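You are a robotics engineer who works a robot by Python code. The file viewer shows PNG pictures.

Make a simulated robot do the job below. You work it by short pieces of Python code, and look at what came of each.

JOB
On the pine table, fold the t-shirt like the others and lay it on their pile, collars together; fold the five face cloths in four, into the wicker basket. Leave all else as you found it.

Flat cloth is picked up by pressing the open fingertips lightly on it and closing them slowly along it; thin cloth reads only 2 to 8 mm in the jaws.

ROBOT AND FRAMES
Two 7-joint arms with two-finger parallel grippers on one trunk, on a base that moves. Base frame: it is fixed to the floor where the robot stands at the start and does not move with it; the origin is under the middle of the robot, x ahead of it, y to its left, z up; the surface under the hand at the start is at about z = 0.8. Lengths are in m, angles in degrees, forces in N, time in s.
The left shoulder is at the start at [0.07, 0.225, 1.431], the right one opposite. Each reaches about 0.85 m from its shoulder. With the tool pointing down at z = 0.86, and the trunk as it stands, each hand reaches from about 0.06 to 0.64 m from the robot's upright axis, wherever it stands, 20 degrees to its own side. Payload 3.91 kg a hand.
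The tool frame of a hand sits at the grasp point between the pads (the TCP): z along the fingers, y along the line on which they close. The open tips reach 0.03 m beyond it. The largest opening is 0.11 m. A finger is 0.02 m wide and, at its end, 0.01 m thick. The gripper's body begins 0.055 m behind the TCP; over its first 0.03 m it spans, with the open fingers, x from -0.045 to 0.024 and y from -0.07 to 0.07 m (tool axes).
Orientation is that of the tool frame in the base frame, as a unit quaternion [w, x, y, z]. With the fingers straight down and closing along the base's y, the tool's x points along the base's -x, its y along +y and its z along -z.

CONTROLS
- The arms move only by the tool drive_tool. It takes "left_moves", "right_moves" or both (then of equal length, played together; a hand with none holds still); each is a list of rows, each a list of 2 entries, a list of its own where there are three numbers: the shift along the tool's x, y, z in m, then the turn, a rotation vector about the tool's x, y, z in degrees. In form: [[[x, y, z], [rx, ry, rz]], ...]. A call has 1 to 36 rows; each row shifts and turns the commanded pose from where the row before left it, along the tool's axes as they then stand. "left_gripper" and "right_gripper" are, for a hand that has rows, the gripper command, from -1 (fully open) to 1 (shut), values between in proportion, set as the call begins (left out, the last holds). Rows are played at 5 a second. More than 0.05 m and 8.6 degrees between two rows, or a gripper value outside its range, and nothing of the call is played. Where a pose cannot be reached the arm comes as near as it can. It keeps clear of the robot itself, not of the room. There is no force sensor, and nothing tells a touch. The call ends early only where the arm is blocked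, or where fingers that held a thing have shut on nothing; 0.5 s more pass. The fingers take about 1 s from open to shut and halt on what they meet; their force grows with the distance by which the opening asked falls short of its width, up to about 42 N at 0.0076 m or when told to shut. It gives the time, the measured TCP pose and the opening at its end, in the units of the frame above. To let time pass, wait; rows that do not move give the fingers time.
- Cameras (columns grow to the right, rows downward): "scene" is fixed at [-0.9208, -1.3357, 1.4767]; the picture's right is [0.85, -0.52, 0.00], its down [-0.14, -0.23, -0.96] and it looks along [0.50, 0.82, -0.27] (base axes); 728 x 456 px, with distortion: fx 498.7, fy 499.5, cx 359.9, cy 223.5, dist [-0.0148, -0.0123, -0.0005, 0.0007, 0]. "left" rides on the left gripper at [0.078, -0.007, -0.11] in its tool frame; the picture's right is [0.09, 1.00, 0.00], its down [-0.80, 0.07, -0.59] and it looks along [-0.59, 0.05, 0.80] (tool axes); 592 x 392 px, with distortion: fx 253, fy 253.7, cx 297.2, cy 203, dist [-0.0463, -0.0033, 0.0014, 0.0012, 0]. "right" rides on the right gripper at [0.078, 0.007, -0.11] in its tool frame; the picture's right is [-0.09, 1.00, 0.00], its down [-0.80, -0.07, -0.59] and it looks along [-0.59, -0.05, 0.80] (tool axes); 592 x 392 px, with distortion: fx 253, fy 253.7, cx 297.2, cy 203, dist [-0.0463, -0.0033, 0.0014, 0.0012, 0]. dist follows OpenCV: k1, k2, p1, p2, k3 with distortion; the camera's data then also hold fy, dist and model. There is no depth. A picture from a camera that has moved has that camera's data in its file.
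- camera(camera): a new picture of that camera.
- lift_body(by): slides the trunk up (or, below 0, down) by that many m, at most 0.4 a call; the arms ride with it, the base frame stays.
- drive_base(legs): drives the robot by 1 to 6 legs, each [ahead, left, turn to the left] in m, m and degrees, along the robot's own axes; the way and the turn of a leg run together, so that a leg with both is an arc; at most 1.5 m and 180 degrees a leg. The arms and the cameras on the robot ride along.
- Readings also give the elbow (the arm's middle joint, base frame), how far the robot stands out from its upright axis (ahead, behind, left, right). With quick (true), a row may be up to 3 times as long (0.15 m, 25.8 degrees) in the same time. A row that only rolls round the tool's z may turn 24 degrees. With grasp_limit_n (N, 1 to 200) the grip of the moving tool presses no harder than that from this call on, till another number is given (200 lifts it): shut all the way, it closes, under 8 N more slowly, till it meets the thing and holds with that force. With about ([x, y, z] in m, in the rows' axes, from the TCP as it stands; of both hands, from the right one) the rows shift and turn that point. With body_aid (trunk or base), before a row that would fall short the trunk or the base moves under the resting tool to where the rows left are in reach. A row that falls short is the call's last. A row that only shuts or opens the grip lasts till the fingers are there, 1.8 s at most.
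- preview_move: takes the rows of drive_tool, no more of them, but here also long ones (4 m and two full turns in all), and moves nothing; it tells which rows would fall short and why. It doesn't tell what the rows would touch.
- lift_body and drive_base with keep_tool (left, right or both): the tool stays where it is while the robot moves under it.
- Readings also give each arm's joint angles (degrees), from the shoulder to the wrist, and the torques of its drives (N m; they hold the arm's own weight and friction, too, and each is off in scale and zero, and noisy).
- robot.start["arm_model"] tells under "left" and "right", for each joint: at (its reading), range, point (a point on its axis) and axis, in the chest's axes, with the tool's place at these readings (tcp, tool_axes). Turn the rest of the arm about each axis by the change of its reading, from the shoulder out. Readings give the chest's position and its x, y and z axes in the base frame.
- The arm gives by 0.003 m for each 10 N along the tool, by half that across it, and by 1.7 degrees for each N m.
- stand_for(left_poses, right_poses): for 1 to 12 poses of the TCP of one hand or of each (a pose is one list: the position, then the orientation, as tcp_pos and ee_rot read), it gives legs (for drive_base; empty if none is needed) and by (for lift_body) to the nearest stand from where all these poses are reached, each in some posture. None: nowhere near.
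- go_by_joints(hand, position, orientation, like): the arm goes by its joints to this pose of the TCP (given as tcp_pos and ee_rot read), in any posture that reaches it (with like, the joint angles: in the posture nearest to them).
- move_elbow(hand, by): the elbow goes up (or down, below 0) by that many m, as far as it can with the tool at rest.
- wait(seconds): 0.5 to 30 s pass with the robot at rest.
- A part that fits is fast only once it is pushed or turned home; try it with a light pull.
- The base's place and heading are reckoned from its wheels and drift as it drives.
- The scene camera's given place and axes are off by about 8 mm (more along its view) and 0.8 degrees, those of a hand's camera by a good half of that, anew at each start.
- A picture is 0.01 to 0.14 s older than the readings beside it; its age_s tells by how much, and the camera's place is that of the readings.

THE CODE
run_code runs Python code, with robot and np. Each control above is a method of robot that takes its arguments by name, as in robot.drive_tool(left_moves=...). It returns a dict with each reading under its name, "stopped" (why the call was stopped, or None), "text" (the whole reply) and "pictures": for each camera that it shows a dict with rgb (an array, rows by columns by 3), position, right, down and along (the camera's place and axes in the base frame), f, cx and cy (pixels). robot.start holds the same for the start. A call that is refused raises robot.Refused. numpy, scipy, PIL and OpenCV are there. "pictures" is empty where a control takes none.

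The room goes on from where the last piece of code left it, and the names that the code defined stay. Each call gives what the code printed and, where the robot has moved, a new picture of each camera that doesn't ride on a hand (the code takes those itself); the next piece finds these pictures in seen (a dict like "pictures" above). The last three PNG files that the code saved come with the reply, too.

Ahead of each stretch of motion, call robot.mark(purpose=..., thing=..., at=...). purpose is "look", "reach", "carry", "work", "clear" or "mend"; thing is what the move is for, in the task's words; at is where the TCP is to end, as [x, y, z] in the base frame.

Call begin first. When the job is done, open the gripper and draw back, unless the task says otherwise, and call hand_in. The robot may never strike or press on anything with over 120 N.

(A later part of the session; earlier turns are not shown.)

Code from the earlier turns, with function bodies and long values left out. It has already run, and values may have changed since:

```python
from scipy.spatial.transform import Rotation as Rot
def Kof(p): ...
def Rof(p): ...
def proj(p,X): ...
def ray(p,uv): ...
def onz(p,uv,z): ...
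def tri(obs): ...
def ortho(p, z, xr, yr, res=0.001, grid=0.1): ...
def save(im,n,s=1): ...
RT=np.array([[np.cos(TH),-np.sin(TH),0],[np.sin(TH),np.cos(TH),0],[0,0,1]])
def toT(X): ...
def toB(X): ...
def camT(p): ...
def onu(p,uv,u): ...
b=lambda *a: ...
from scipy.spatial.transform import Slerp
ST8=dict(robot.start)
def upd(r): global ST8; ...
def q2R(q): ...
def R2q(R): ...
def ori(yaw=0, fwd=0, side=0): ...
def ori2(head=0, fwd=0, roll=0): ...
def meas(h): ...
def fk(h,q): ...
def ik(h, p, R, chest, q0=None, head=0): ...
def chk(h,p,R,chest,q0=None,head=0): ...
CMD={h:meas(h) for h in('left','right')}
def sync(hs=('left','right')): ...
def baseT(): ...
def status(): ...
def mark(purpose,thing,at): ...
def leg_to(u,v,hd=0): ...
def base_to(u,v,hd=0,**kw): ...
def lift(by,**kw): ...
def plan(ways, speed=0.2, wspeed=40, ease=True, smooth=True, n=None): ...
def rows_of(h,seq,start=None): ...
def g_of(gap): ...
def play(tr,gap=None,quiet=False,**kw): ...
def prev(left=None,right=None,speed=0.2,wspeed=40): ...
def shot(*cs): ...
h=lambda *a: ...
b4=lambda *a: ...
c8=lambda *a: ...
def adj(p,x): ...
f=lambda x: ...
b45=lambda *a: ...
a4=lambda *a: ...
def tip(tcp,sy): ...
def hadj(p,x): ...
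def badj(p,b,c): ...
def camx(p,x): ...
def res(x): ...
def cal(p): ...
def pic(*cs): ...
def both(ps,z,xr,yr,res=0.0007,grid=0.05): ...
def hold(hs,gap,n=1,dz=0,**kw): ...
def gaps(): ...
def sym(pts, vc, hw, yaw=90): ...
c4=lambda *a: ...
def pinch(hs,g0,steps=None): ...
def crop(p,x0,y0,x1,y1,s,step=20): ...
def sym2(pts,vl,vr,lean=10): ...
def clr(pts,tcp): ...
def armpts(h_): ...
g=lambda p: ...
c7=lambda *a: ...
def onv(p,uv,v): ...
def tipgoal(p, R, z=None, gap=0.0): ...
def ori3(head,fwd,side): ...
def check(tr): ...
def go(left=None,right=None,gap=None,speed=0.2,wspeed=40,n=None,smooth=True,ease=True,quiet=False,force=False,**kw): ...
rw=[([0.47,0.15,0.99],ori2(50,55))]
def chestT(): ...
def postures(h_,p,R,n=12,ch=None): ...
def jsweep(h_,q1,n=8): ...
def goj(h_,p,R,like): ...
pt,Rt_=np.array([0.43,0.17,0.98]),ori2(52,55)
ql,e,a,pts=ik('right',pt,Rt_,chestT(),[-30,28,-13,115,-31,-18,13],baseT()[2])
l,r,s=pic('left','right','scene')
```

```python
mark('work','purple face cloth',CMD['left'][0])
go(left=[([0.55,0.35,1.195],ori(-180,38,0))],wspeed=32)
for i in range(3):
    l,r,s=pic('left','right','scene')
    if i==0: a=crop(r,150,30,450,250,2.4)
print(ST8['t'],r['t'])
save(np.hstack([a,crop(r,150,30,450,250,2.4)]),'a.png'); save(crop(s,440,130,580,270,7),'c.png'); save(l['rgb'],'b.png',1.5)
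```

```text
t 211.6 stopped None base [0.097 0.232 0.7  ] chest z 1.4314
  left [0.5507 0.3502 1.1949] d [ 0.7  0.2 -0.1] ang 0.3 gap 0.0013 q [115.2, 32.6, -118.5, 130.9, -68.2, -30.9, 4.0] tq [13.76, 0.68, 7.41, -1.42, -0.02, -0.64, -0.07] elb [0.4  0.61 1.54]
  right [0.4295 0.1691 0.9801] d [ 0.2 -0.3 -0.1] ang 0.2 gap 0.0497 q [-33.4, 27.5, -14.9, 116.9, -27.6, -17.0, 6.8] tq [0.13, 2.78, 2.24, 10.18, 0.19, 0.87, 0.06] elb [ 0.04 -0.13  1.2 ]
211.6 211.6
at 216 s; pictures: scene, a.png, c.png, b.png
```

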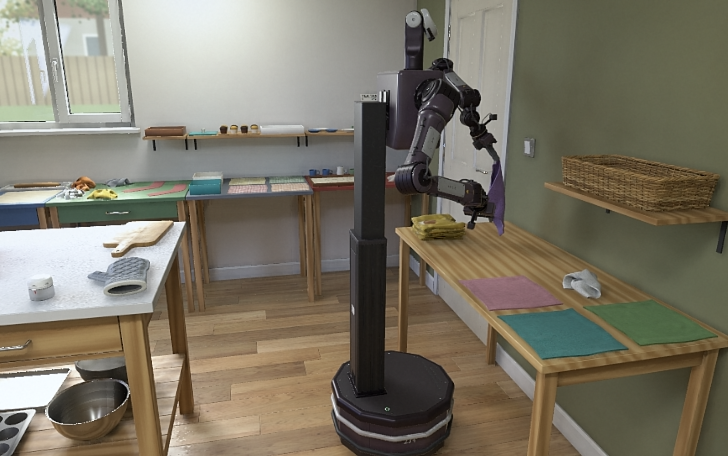

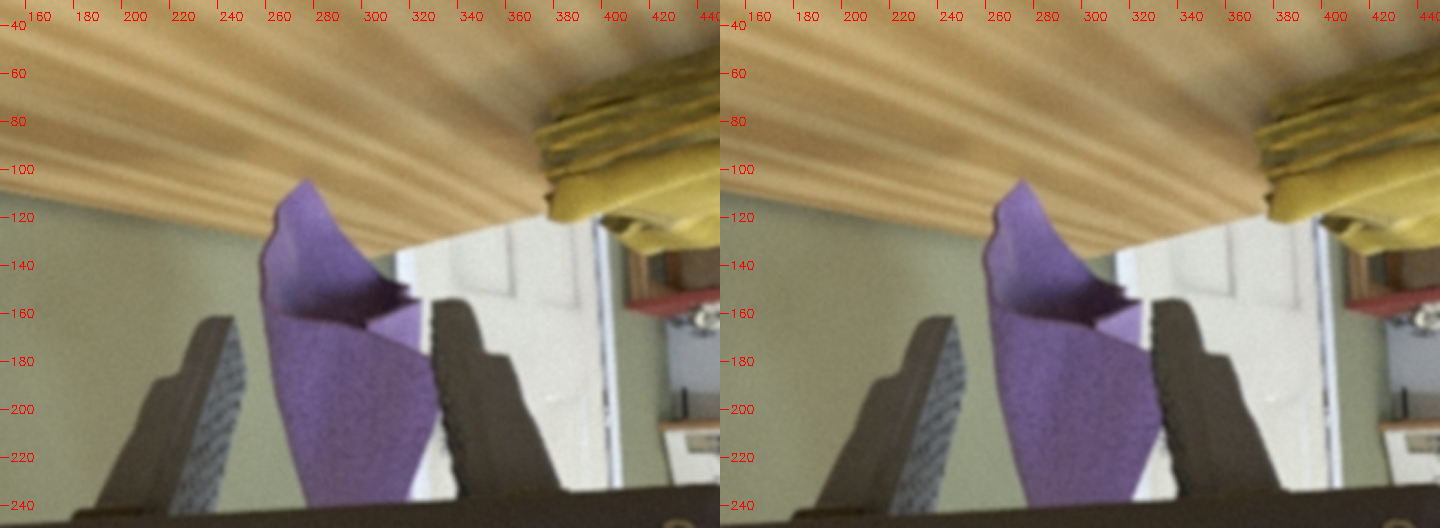

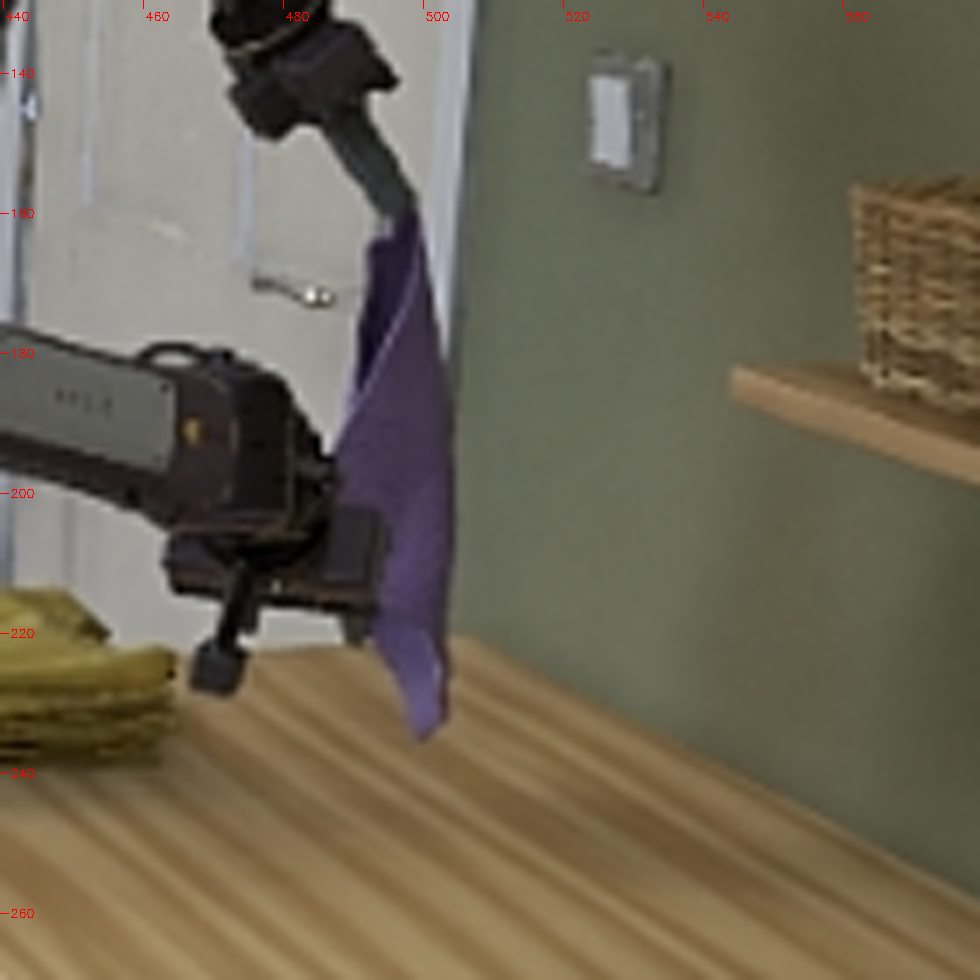

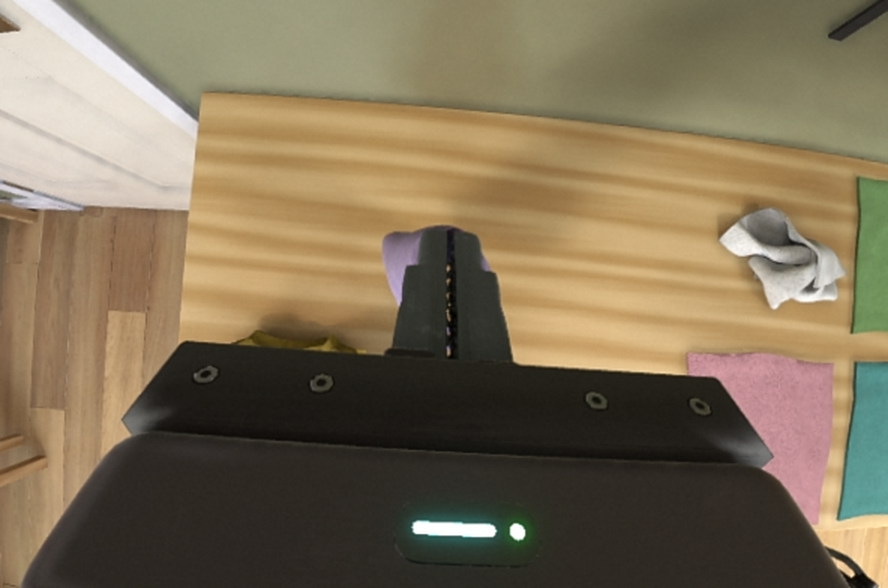

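```python
r,s=pic('right','scene')
save(np.hstack([crop(r,240,90,380,245,5),crop(s,465,150,520,245,8,10)[:775] if 0 else np.pad(crop(s,465,150,520,245,8,10),((0,15),(0,0),(0,0)))]),'a.png')
At=CMD['left'][0]+CMD['left'][1]@[0,0,0.03]
d=ray(r,[337,182])[0]; o=r['position']
for t in np.arange(0.2,0.34,0.02):
    X=o+t*d; print(round(t,2),X,round(np.linalg.norm(X-At),3),proj(s,X))
```

```text
0.2 [0.4378 0.2374 0.9708] 0.265 [475.8986 213.8964]
0.22 [0.4482 0.2544 0.9698] 0.253 [476.4268 212.9555]
0.24 [0.4587 0.2714 0.9689] 0.243 [476.9455 212.0315]
0.26 [0.4691 0.2884 0.9679] 0.235 [477.4549 211.1241]
0.28 [0.4796 0.3055 0.9669] 0.227 [477.9552 210.2328]
0.3 [0.49   0.3225 0.9659] 0.222 [478.4468 209.3571]
0.32 [0.5004 0.3395 0.9649] 0.218 [478.9297 208.4967]
0.34 [0.5109 0.3566 0.964 ] 0.215 [479.4043 207.6511]
at 216 s; pictures: a.png
```

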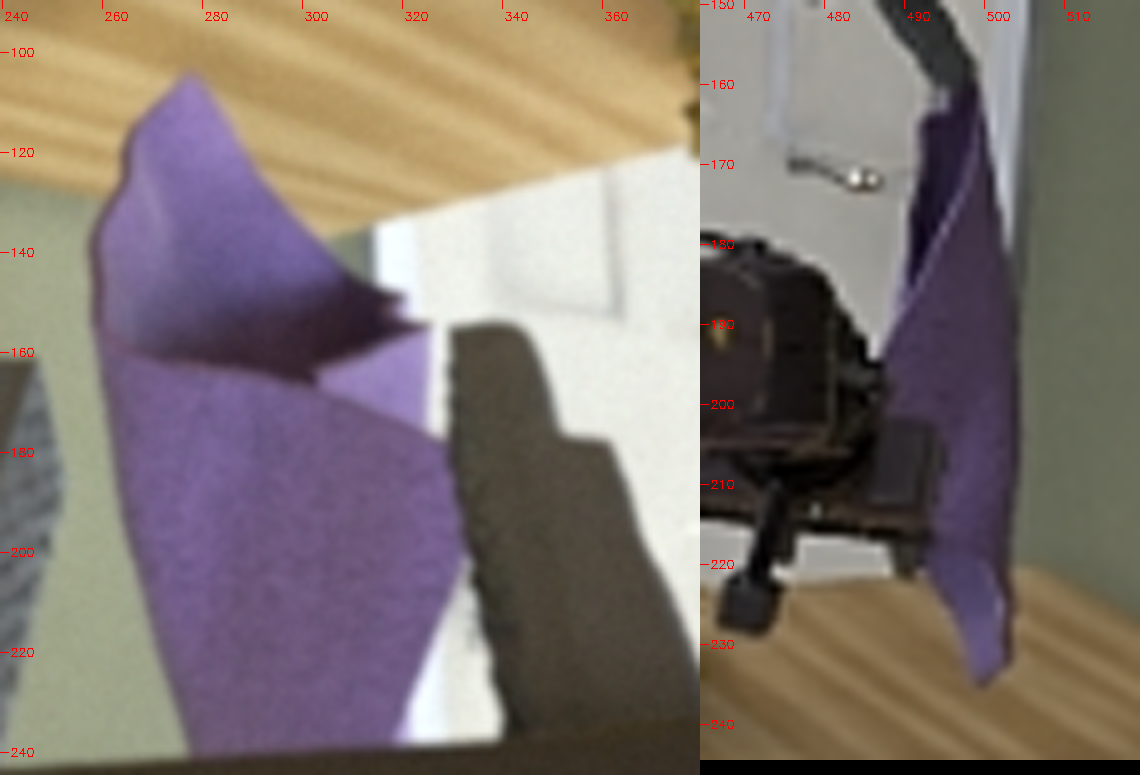

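```python
rD=r
Rg=ori2(18,58); ax=Rg[:,2]
pre=np.array([0.499,0.294,0.974])-ax*(0.03+0.07)
print(pre)
mark('reach','purple face cloth',pre+ax*0.07)
go(right=[([0.405,0.22,1.005],ori2(33,57)),(pre,Rg)],speed=0.12)
r,s=pic('right','scene')
save(np.hstack([crop(r,200,50,400,245,4),np.pad(crop(s,450,150,520,245,8,10),((0,20),(0,0),(0,0)))]),'a.png')
```

```text
[0.4183 0.2678 1.027 ]
t 218.4 stopped None base [0.097 0.232 0.7  ] chest z 1.4314
  left [0.5506 0.3513 1.1951] d [0.6 1.3 0.1] ang 0.4 gap 0.0013 q [115.2, 32.6, -118.5, 130.8, -68.1, -30.9, 3.9] tq [14.16, 0.44, 7.58, -1.38, -0.11, -0.58, -0.02] elb [0.4  0.61 1.54]
  right [0.4198 0.2687 1.0265] d [ 1.5  0.9 -0.5] ang 0.3 gap 0.0497 q [-46.6, -5.3, -38.9, 117.0, 23.1, -13.6, -28.5] tq [-2.26, -6.74, -4.77, 9.04, -0.95, 0.68, 0.02] elb [-0.04  0.05  1.22]
at 220 s; pictures: scene, a.png
```

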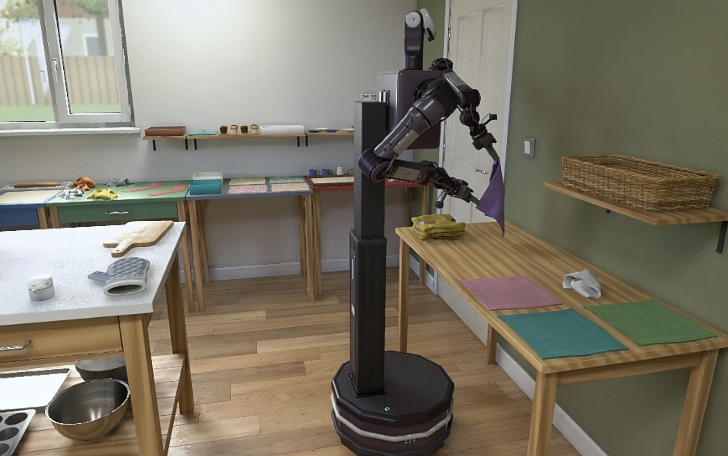

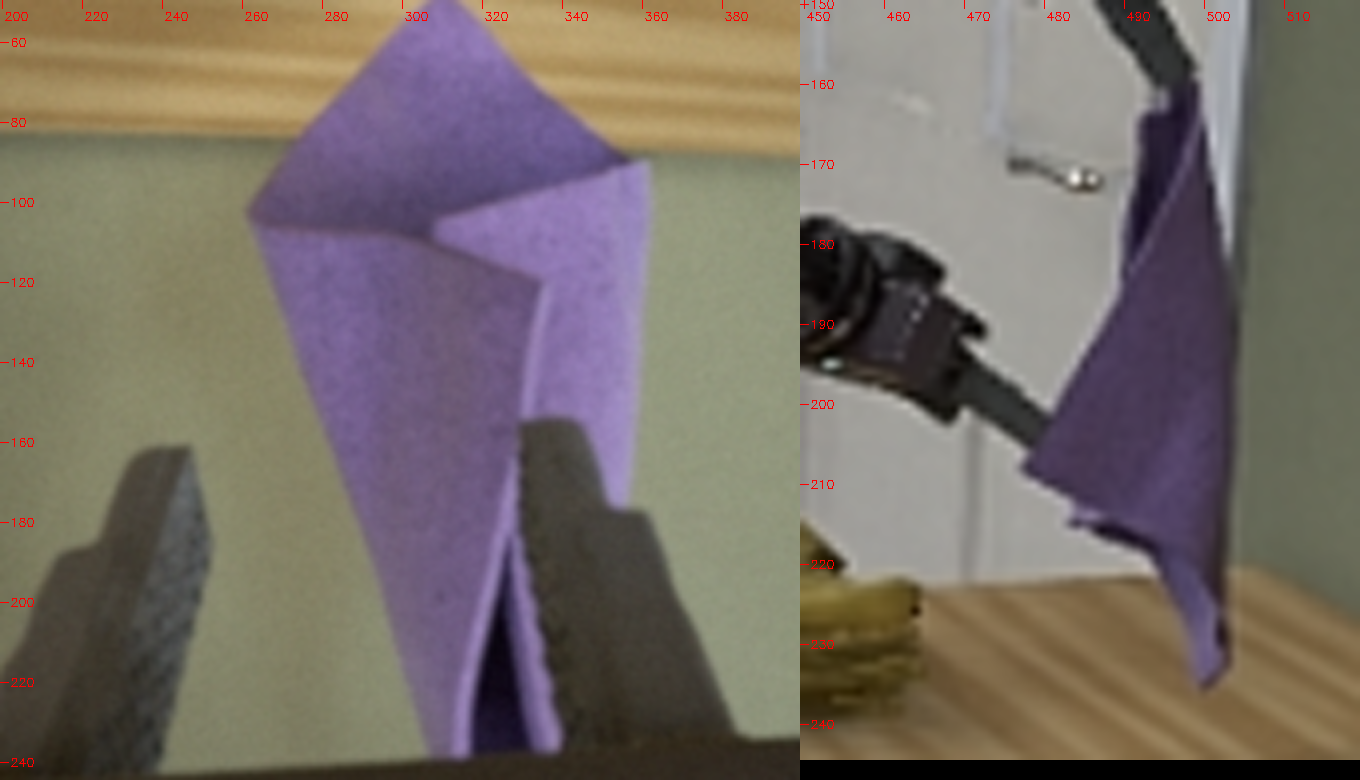

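```python
print('D',tri([(r,(335,120)),(s,(477.5,208))]), tri([(r,(335,120)),(rD,(337,182))]))
print('B',tri([(r,(307,107)),(rD,(302,165))]))
print('Bfold',tri([(r,(361,90)),(rD,(325,155)),(s,(483,214.5))]))
print('Dfold',tri([(r,(261,103)),(s,(501,219))]))
```

```text
D (array([0.4911, 0.3346, 0.9671]), [array([0.3, 1.9]), array([-0.1,  0.4])]) (array([0.4991, 0.338 , 0.9642]), [array([-0.2,  1. ]), array([ 0.2, -0.7])])
B (array([0.5446, 0.3277, 0.9378]), [array([-0.1,  0.5]), array([ 0.1, -0.3])])
Bfold (array([0.5517, 0.3977, 0.9177]), [array([-0.4,  3. ]), array([ 1.3, -0.3]), array([0.2, 0.7])])
Dfold (array([0.5758, 0.2836, 0.9259]), [array([0.4, 2.4]), array([-0.2,  0.6])])
at 220 s; pictures: none, as the robot has not moved
```

```python
Rg=ori2(8,58); ax=Rg[:,2]; tp=np.array([0.518,0.326,0.972]); pg=tp-ax*0.03
rw=[(pg-ax*0.06+[0,0.004,0],Rg),(pg,Rg)]
mark('reach','purple face cloth',pg)
go(right=rw,speed=0.08)
r=pic('right'); a=crop(r,200,50,400,245,3.5)
hold(['right'],0.0); print(gaps())
r,s=pic('right','scene'); save(np.hstack([a,crop(r,200,50,400,245,3.5)]),'a.png'); save(crop(s,440,130,580,270,6),'c.png')
```

```text
t 223.5 stopped None base [0.097 0.232 0.7  ] chest z 1.431
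  left [0.5505 0.3515 1.1952] d [0.5 1.5 0.2] ang 0.4 gap 0.0013 q [115.3, 32.6, -118.4, 131.0, -68.3, -30.8, 4.2] tq [14.57, 0.06, 7.49, -1.09, -0.13, -0.61, -0.04] elb [0.4  0.61 1.54]
  right [0.4935 0.323  0.9869] d [ 0.7  0.5 -1. ] ang 0.4 gap 0.0497 q [-15.8, -6.4, -54.8, 91.0, 50.6, -17.7, -9.5] tq [2.21, -12.11, -2.55, 9.3, -0.44, 0.91, 0.1] elb [0.1  0.06 1.14]
(0.0013, 0.0)
at 227 s; pictures: scene, a.png, c.png
```

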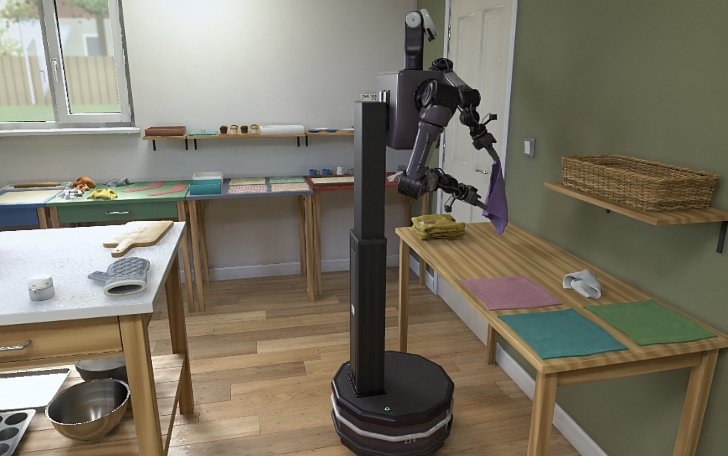

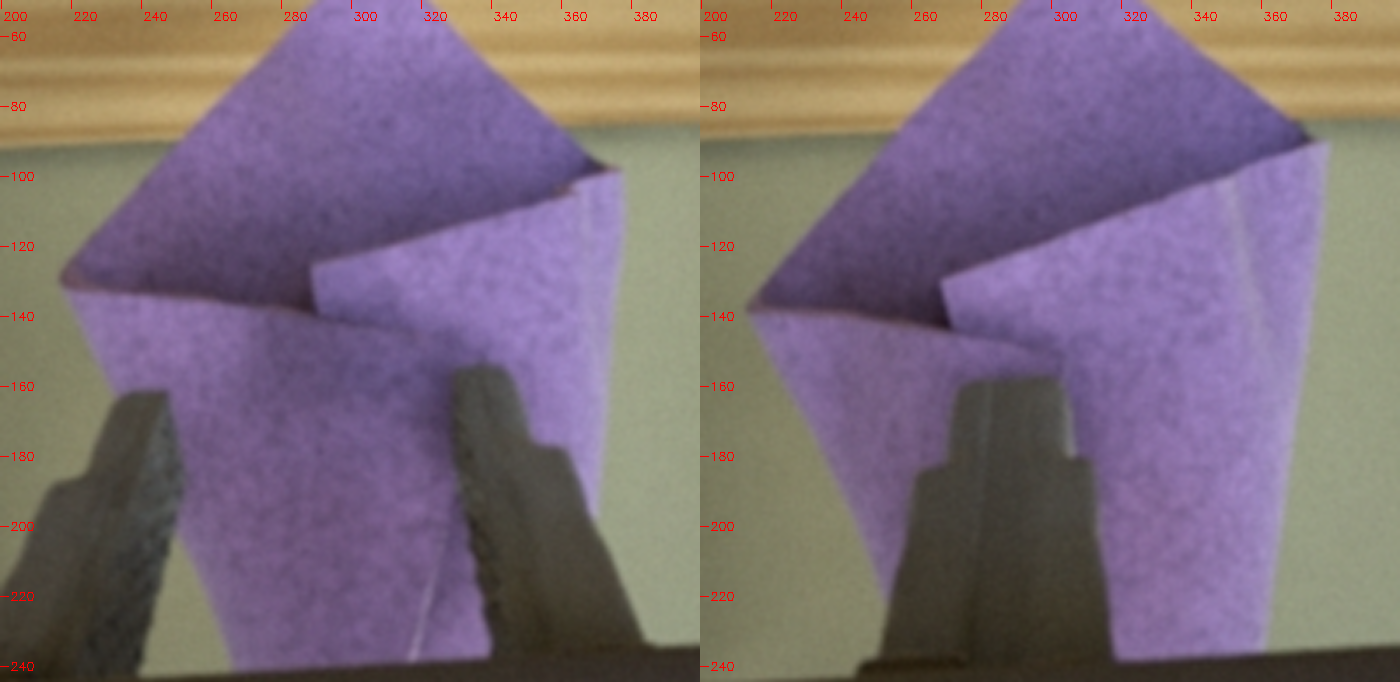

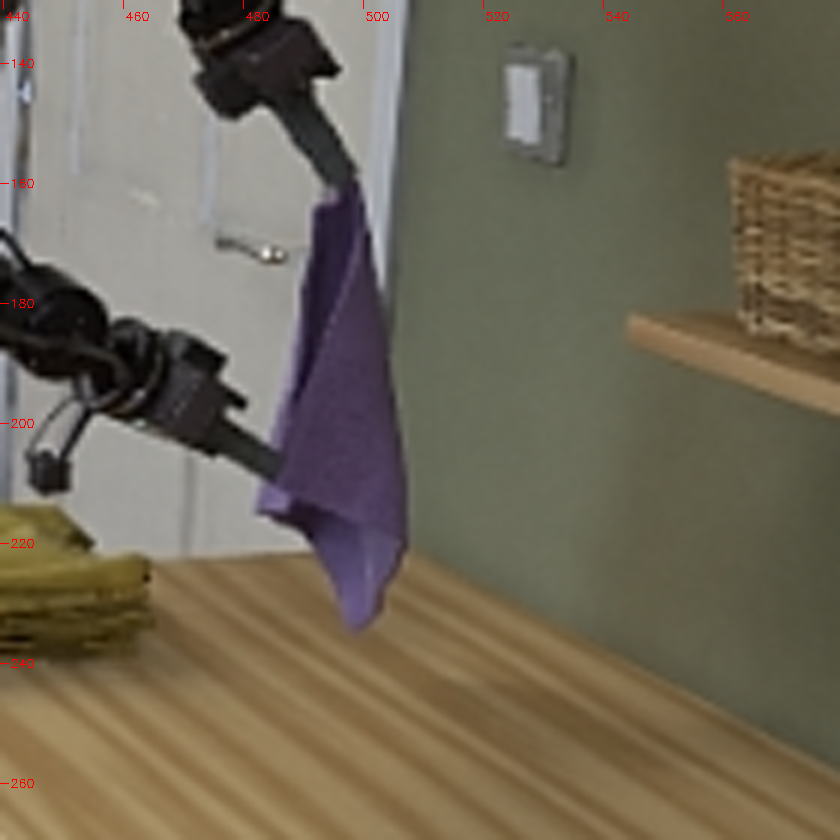

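```python
mark('mend','purple face cloth',pre)
Rg=ori2(18,60)
rw=[(pg-ax*0.06,ori2(10,58)),([0.42,0.255,1.025],Rg)]
lw=[(None,ori(-170,38,0)),(None,ori(-135,38,0))]
go(lw,rw,gap={'right':0.065},speed=0.1,wspeed=25)
upd(robot.wait(seconds=1.5))
r,s=pic('right','scene')
save(np.hstack([crop(r,200,50,400,245,4),np.pad(crop(s,450,150,520,245,8,10),((0,20),(0,0),(0,0)))]),'a.png')
```

```text
t 230.2 stopped None base [0.097 0.232 0.7  ] chest z 1.431
  left [0.5506 0.3505 1.1953] d [0.6 0.5 0.3] ang 0.5 gap 0.0013 q [110.1, 34.7, -113.1, 130.5, -72.5, -32.7, 47.4] tq [14.47, 0.04, 7.78, -1.04, -0.02, -0.58, 0.01] elb [0.41 0.62 1.51]
  right [0.4211 0.2553 1.0247] d [ 1.1  0.3 -0.3] ang 0.3 gap 0.0649 q [-26.4, 16.8, -58.0, 115.9, 45.5, -19.0, -9.7] tq [-0.76, -4.85, -1.72, 9.97, -0.27, 0.88, 0.01] elb [ 0.05 -0.06  1.16]
at 233 s; pictures: scene, a.png
```

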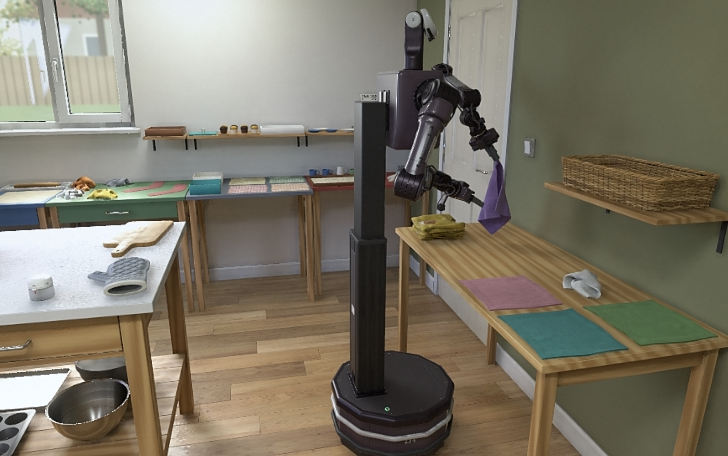

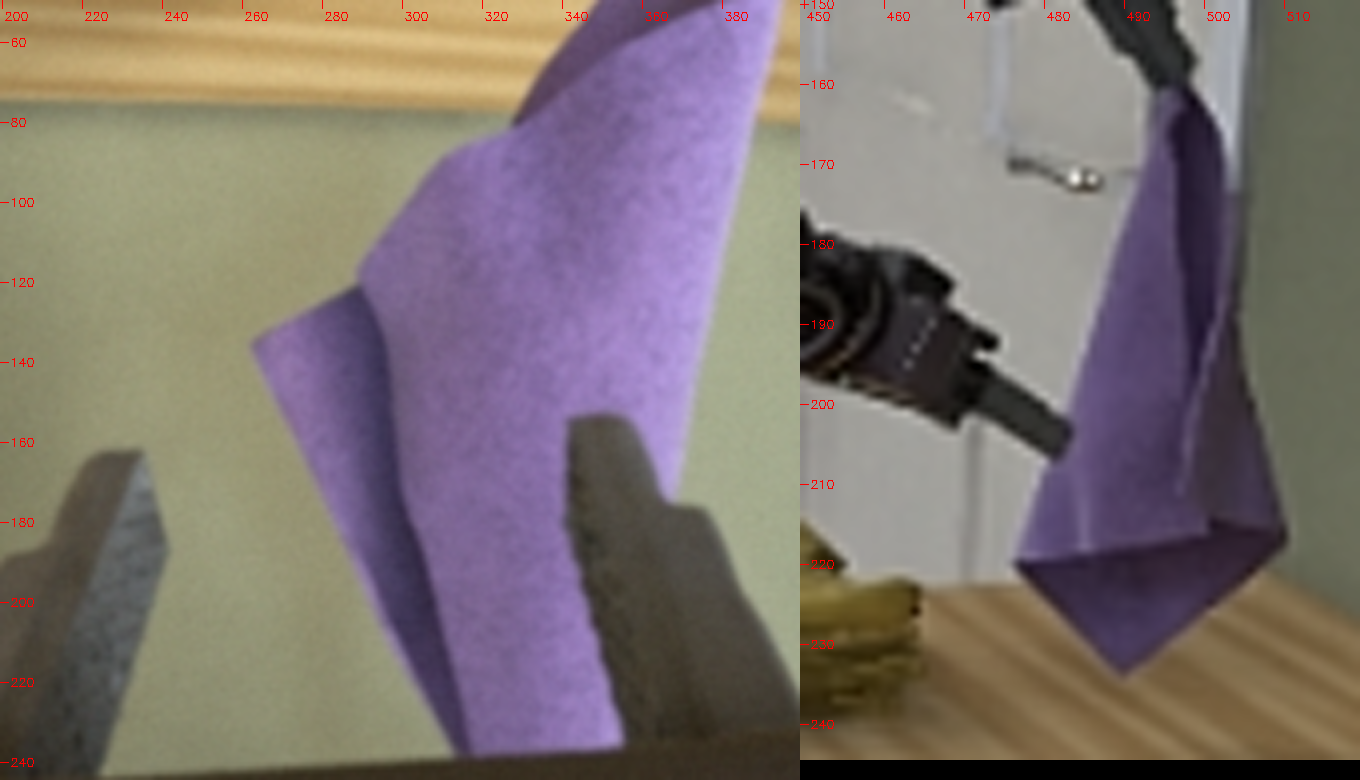

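```python
r2,s2=pic('right','scene')
print('D',tri([(r,(262,135)),(s,(497,211.5))]))
print('B',tri([(r,(289,119)),(s,(501,216))]))
print('upper',tri([(r,(300,212)),(s,(501,192))]))
for t in (0.26,0.28,0.3,0.32,0.34): X=r['position']+t*ray(r,[262,135])[0]; print(X,np.linalg.norm(X-At),proj(s,X))
save(np.hstack([crop(r2,200,50,400,245,4),np.pad(crop(s2,450,150,520,245,8,10),((0,20),(0,0),(0,0)))]),'a.png')
```

```text
D (array([0.5444, 0.2633, 0.9687]), [array([-0.2, -0.7]), array([ 0. , -0.2])])
B (array([0.5865, 0.3033, 0.9401]), [array([-0.7, -3.5]), array([ 0.1, -1. ])])
upper (array([0.574 , 0.3022, 1.0484]), [array([-3.1, -6.1]), array([-0.6, -1.9])])
[0.5384 0.2625 0.9704] 0.22120809051678625 [495.7836 211.0571]
[0.5579 0.2654 0.9671] 0.22132789144156445 [499.7114 211.3975]
[0.5774 0.2683 0.9638] 0.2232466164354011 [503.609  211.7353]
[0.5969 0.2712 0.9605] 0.2269186373344889 [507.4767 212.0705]
[0.6164 0.2741 0.9571] 0.2322608107056106 [511.3149 212.4032]
at 236 s; pictures: a.png
```

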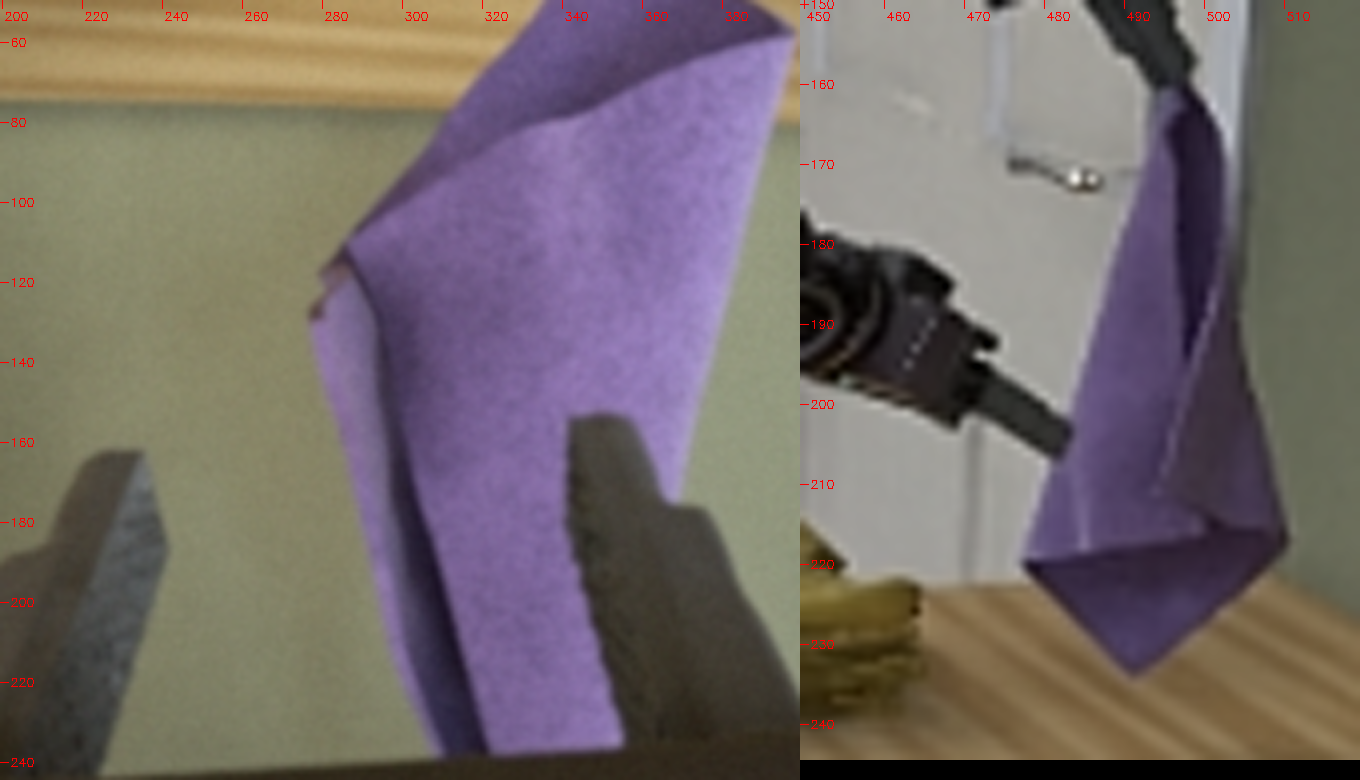

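```python
upd(robot.wait(seconds=4))
ims=[]
for i in range(3):
    r,s=pic('right','scene'); ims.append(crop(r,240,70,340,220,4)); 
    if i<2: upd(robot.wait(seconds=0.5))
save(np.hstack(ims+[crop(s,475,175,520,235,10,10)]),'a.png')
```

```text
at 243 s; pictures: scene, a.png
```

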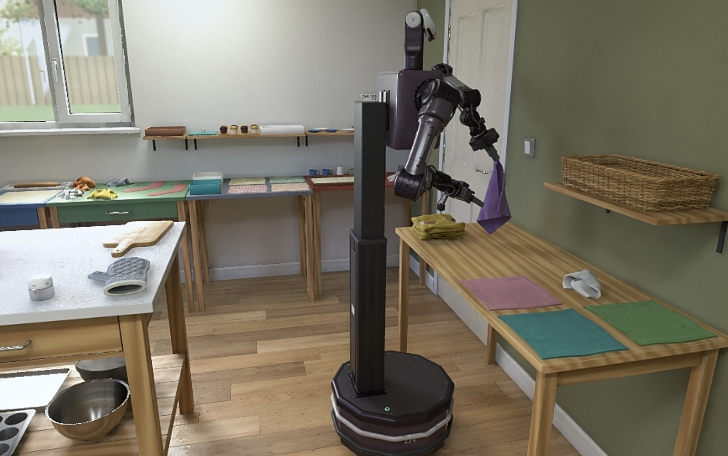

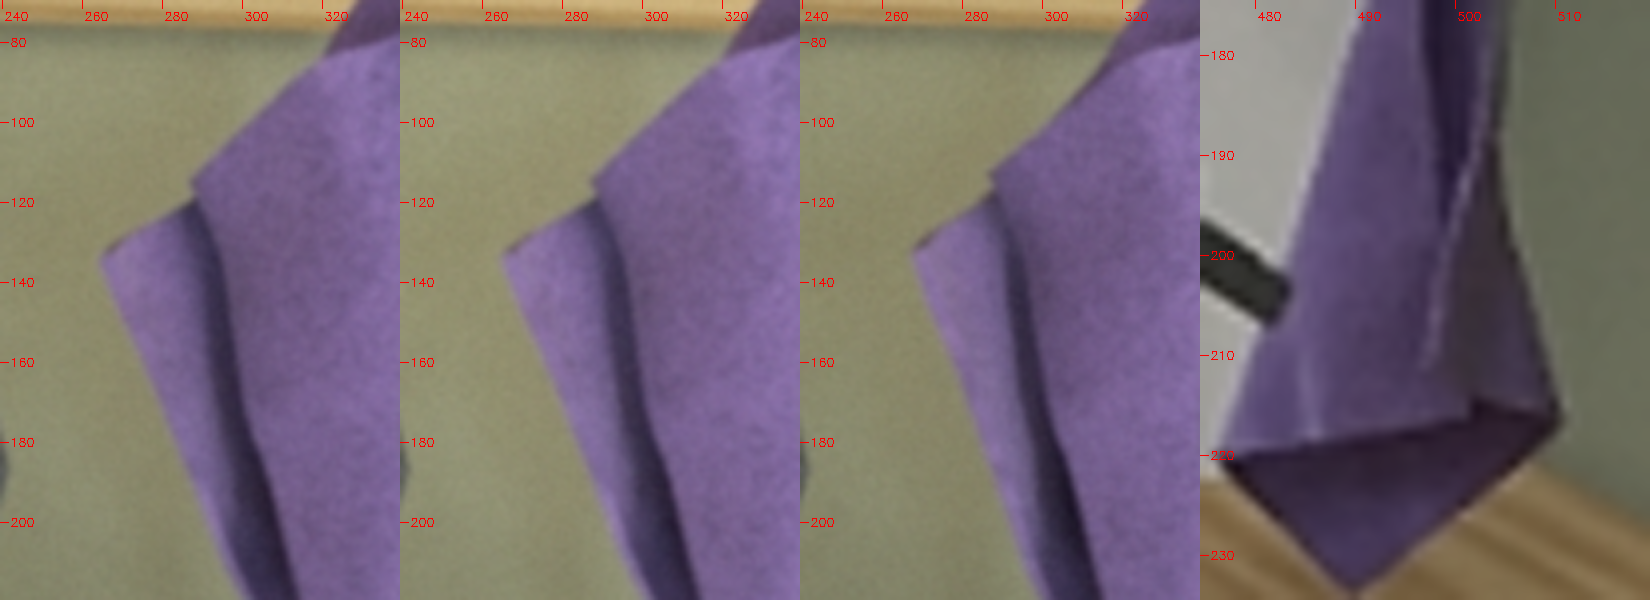

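```python
D_=tri([(r,(266,133)),(s,(497,211))]); print(D_)
Rg=ori2(25,62); ax=Rg[:,2]; tp=D_[0]+0.029*np.array([0.85,0.36,0.30]); pg=tp-ax*0.03
mark('reach','purple face cloth',pg)
go(right=[(pg-ax*0.06,Rg),(pg,Rg)],gap=0.038,speed=0.08)
r,s=pic('right','scene'); save(np.hstack([crop(r,200,50,400,245,4),np.pad(crop(s,460,150,530,245,8,10),((0,20),(0,0),(0,0)))]),'a.png')
```

```text
(array([0.5469, 0.2682, 0.9679]), [array([0.2, 0.8]), array([-0. ,  0.2])])
t 245.6 stopped None base [0.097 0.232 0.7  ] chest z 1.4315
  left [0.5501 0.3501 1.1955] d [0.1 0.1 0.5] ang 0.5 gap 0.0013 q [110.1, 34.6, -113.1, 130.7, -72.7, -32.8, 47.8] tq [14.45, 0.49, 7.74, -1.0, 0.02, -0.59, 0.03] elb [0.41 0.62 1.51]
  right [0.5488 0.2676 0.99  ] d [ 1.3  0.1 -0.7] ang 0.3 gap 0.0381 q [-7.6, 14.7, -48.4, 99.6, 22.8, -23.8, 6.7] tq [4.12, -4.95, 1.22, 10.48, 0.14, 0.96, 0.1] elb [ 0.15 -0.05  1.14]
at 247 s; pictures: scene, a.png
```

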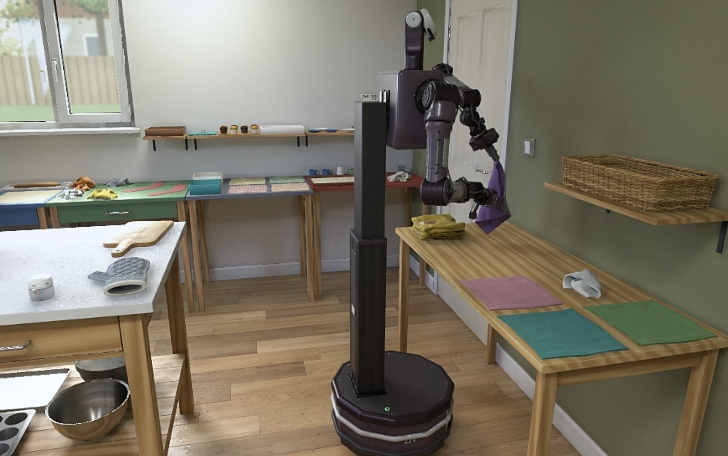

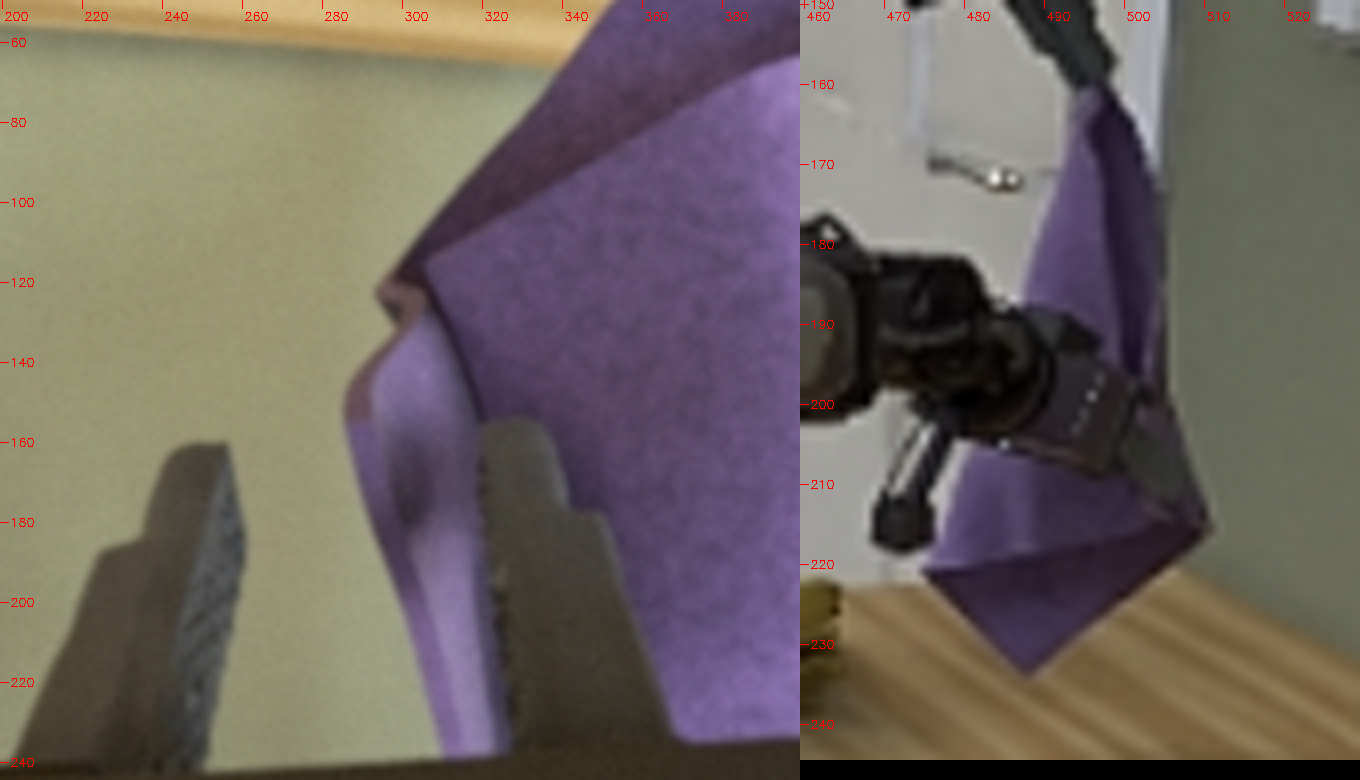

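```python
hold(['right'],0.0); print(gaps())
l,r,s=pic('left','right','scene'); save(np.hstack([crop(r,200,50,400,245,4),np.pad(crop(s,460,150,530,245,8,10),((0,20),(0,0),(0,0)))]),'a.png')
```

```text
(0.0013, 0.0024)
at 251 s; pictures: scene, a.png
```

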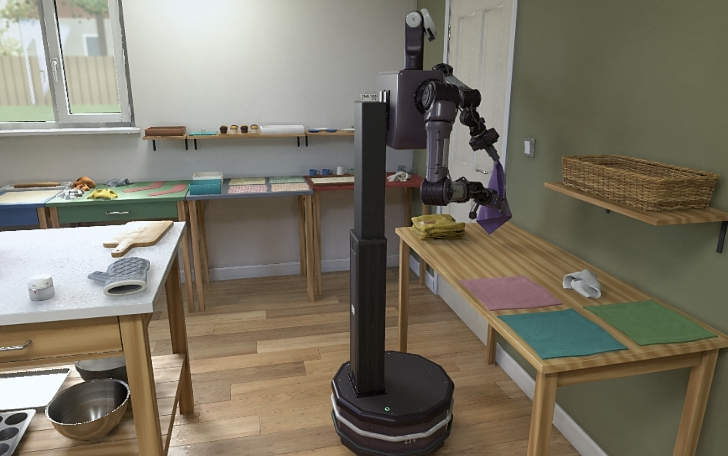

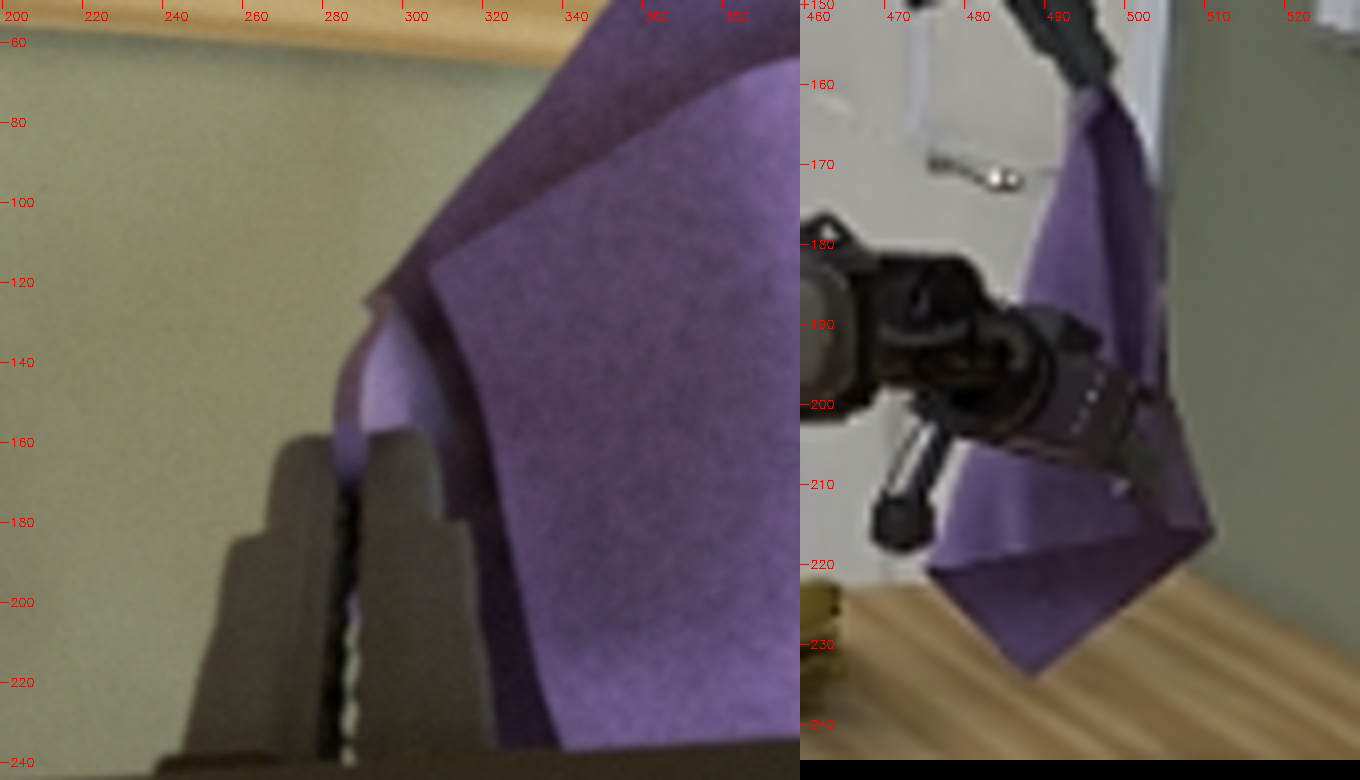

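```python
def tips(h_): return CMD[h_][0]+CMD[h_][1]@[0,0,0.03]
def byt(p,R): return (np.array(p,float)-R@[0,0,0.03],R)
tl,tr_=tips('left'),tips('right'); m0=(tl+tr_)/2; dv=(tl-tr_)/2; hl=np.linalg.norm(dv); a0=np.arctan2(dv[2],dv[1]); print(m0,hl,np.degrees(a0))
m1=np.array([0.555,0.225,1.07]); lw=[];rw=[]
sl=Slerp([0,1],Rot.from_matrix([CMD['right'][1],ori(90,35,10)]))
for t in (0.25,0.5,0.75,1.0):
    m=m0+(m1-m0)*t; a=a0*(1-t); d=hl*np.array([0,np.cos(a),np.sin(a)])
    lw.append(byt(m+d,ori(-135-135*t,38-3*t,-20*t))); rw.append(byt(m-d,sl(t).as_matrix()))
mark('work','purple face cloth',rw[-1][0])
go(lw,rw,speed=0.1,wspeed=36)
print(clr(*armpts('right')))
l,r,s=pic('left','right','scene')
save(np.hstack([l['rgb'],r['rgb']]),'a.png',1.3); save(crop(s,440,130,580,270,7),'c.png')
```

```text
[0.57   0.3143 1.074 ] 0.10372785398899459 69.87573951591754
t 255.9 stopped None base [0.097 0.232 0.7  ] chest z 1.4314
  left [0.5375 0.3366 1.0936] d [-0.3 -0.5  0.5] ang 0.4 gap 0.0013 q [94.1, 50.2, -125.9, 127.5, -24.7, -41.2, -121.4] tq [13.5, 0.65, 8.14, 2.39, 1.08, -0.14, 0.01] elb [0.37 0.68 1.44]
  right [0.5382 0.1178 1.0938] d [ 0.5  0.8 -0.4] ang 0.3 gap 0.0024 q [1.0, 30.6, -20.7, 126.6, -56.9, -69.3, 7.8] tq [6.02, 2.61, 4.66, 8.47, 0.74, 0.14, -0.05] elb [ 0.2  -0.14  1.17]
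[0.201 0.201 0.166 0.114]
at 256 s; pictures: scene, a.png, c.png
```

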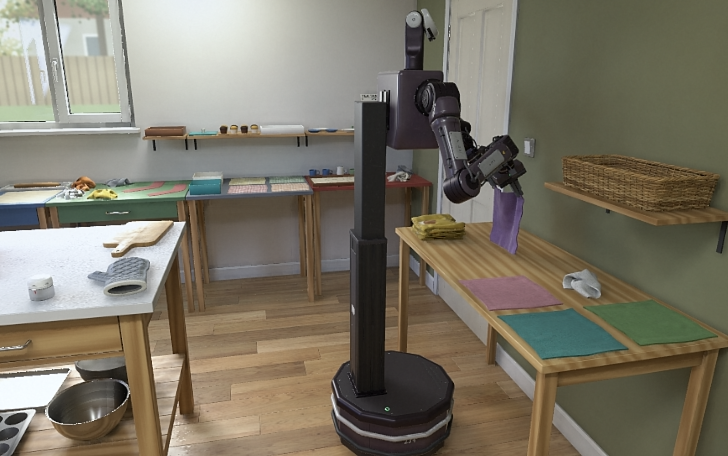

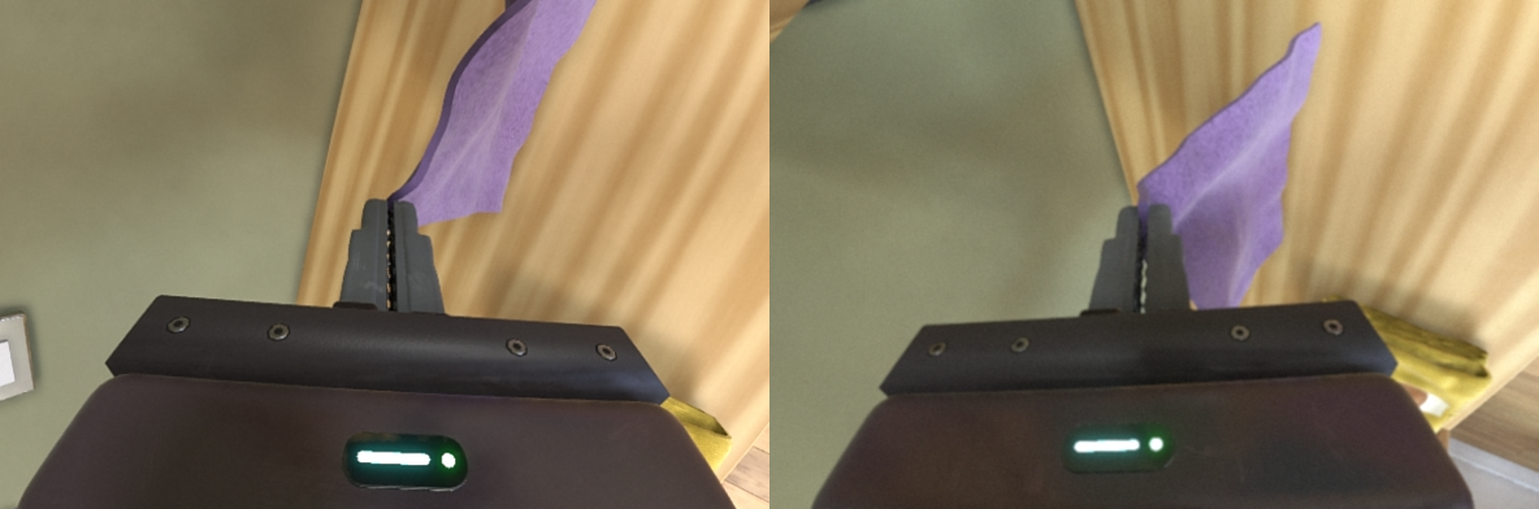

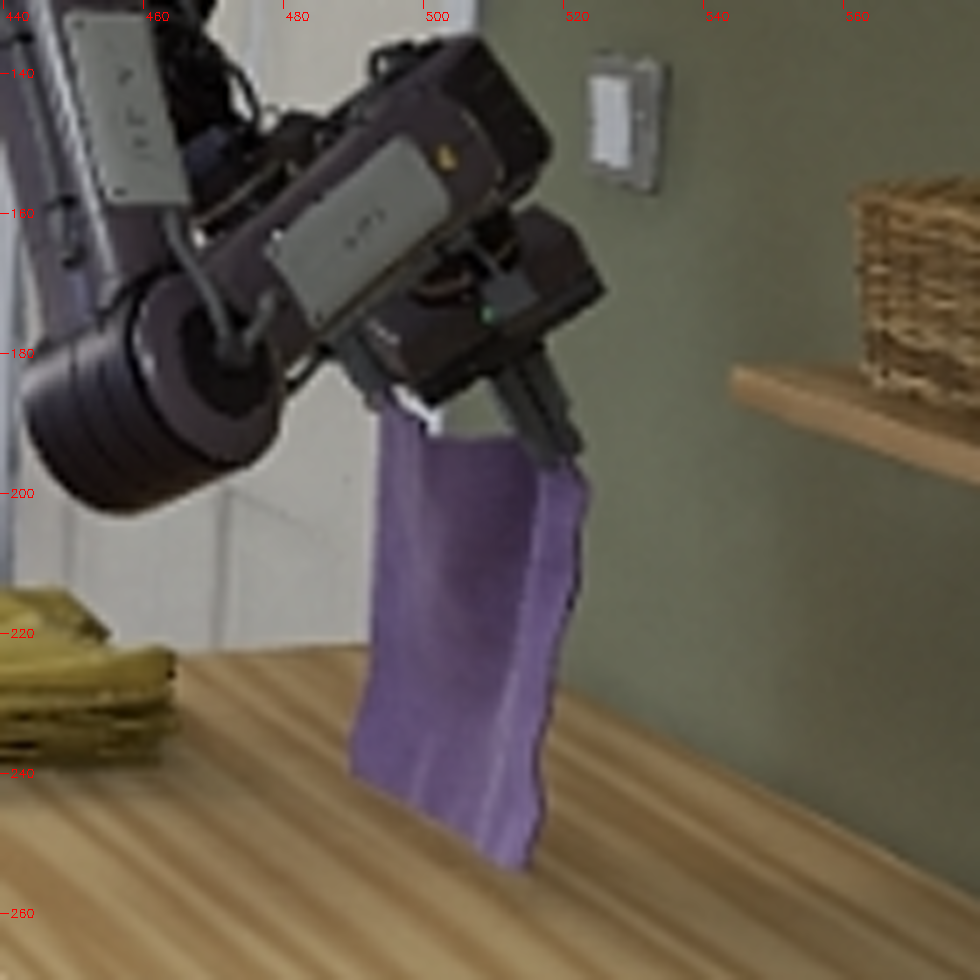

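```python
def pair(pts,vl,vr,yl=90,sl_=-20,sr=10,yr=90):
    return [byt([u,vl,z],ori(yl,f,sl_)) for u,z,f in pts],[byt([u,vr,z],ori(yr,f,sr)) for u,z,f in pts]
lw,rw=pair([(0.55,1.04,33),(0.47,0.955,25),(0.375,0.86,15)],0.3325,0.1175)
mark('work','purple face cloth',rw[-1][0])
go(lw,rw,speed=0.11)
l,r,s=pic('left','right','scene')
save(np.hstack([l['rgb'],r['rgb']]),'a.png',1.3); save(crop(s,430,190,570,280,8),'c.png')
save(np.hstack([ortho(l,0.803,(0.25,0.7),(0.0,0.42),0.0006,0.05),ortho(r,0.803,(0.25,0.7),(0.0,0.42),0.0006,0.05)]),'b.png')
```

```text
t 260.1 stopped None base [0.097 0.232 0.7  ] chest z 1.4321
  left [0.3672 0.3428 0.8878] d [-0.1  0.4  0.6] ang 0.3 gap 0.0013 q [58.7, 46.2, -131.4, 112.2, -0.1, -35.6, -146.5] tq [8.82, 2.02, 4.58, 5.35, 0.89, 0.23, 0.01] elb [0.34 0.67 1.31]
  right [0.3675 0.1135 0.8882] d [ 0.3  1.1 -0.3] ang 0.2 gap 0.0024 q [-9.9, 47.0, -52.1, 113.6, -12.7, -52.5, -10.3] tq [2.1, 5.52, 3.31, 8.9, 0.29, 0.21, 0.04] elb [ 0.15 -0.2   1.22]
at 260 s; pictures: scene, a.png, c.png, b.png
```

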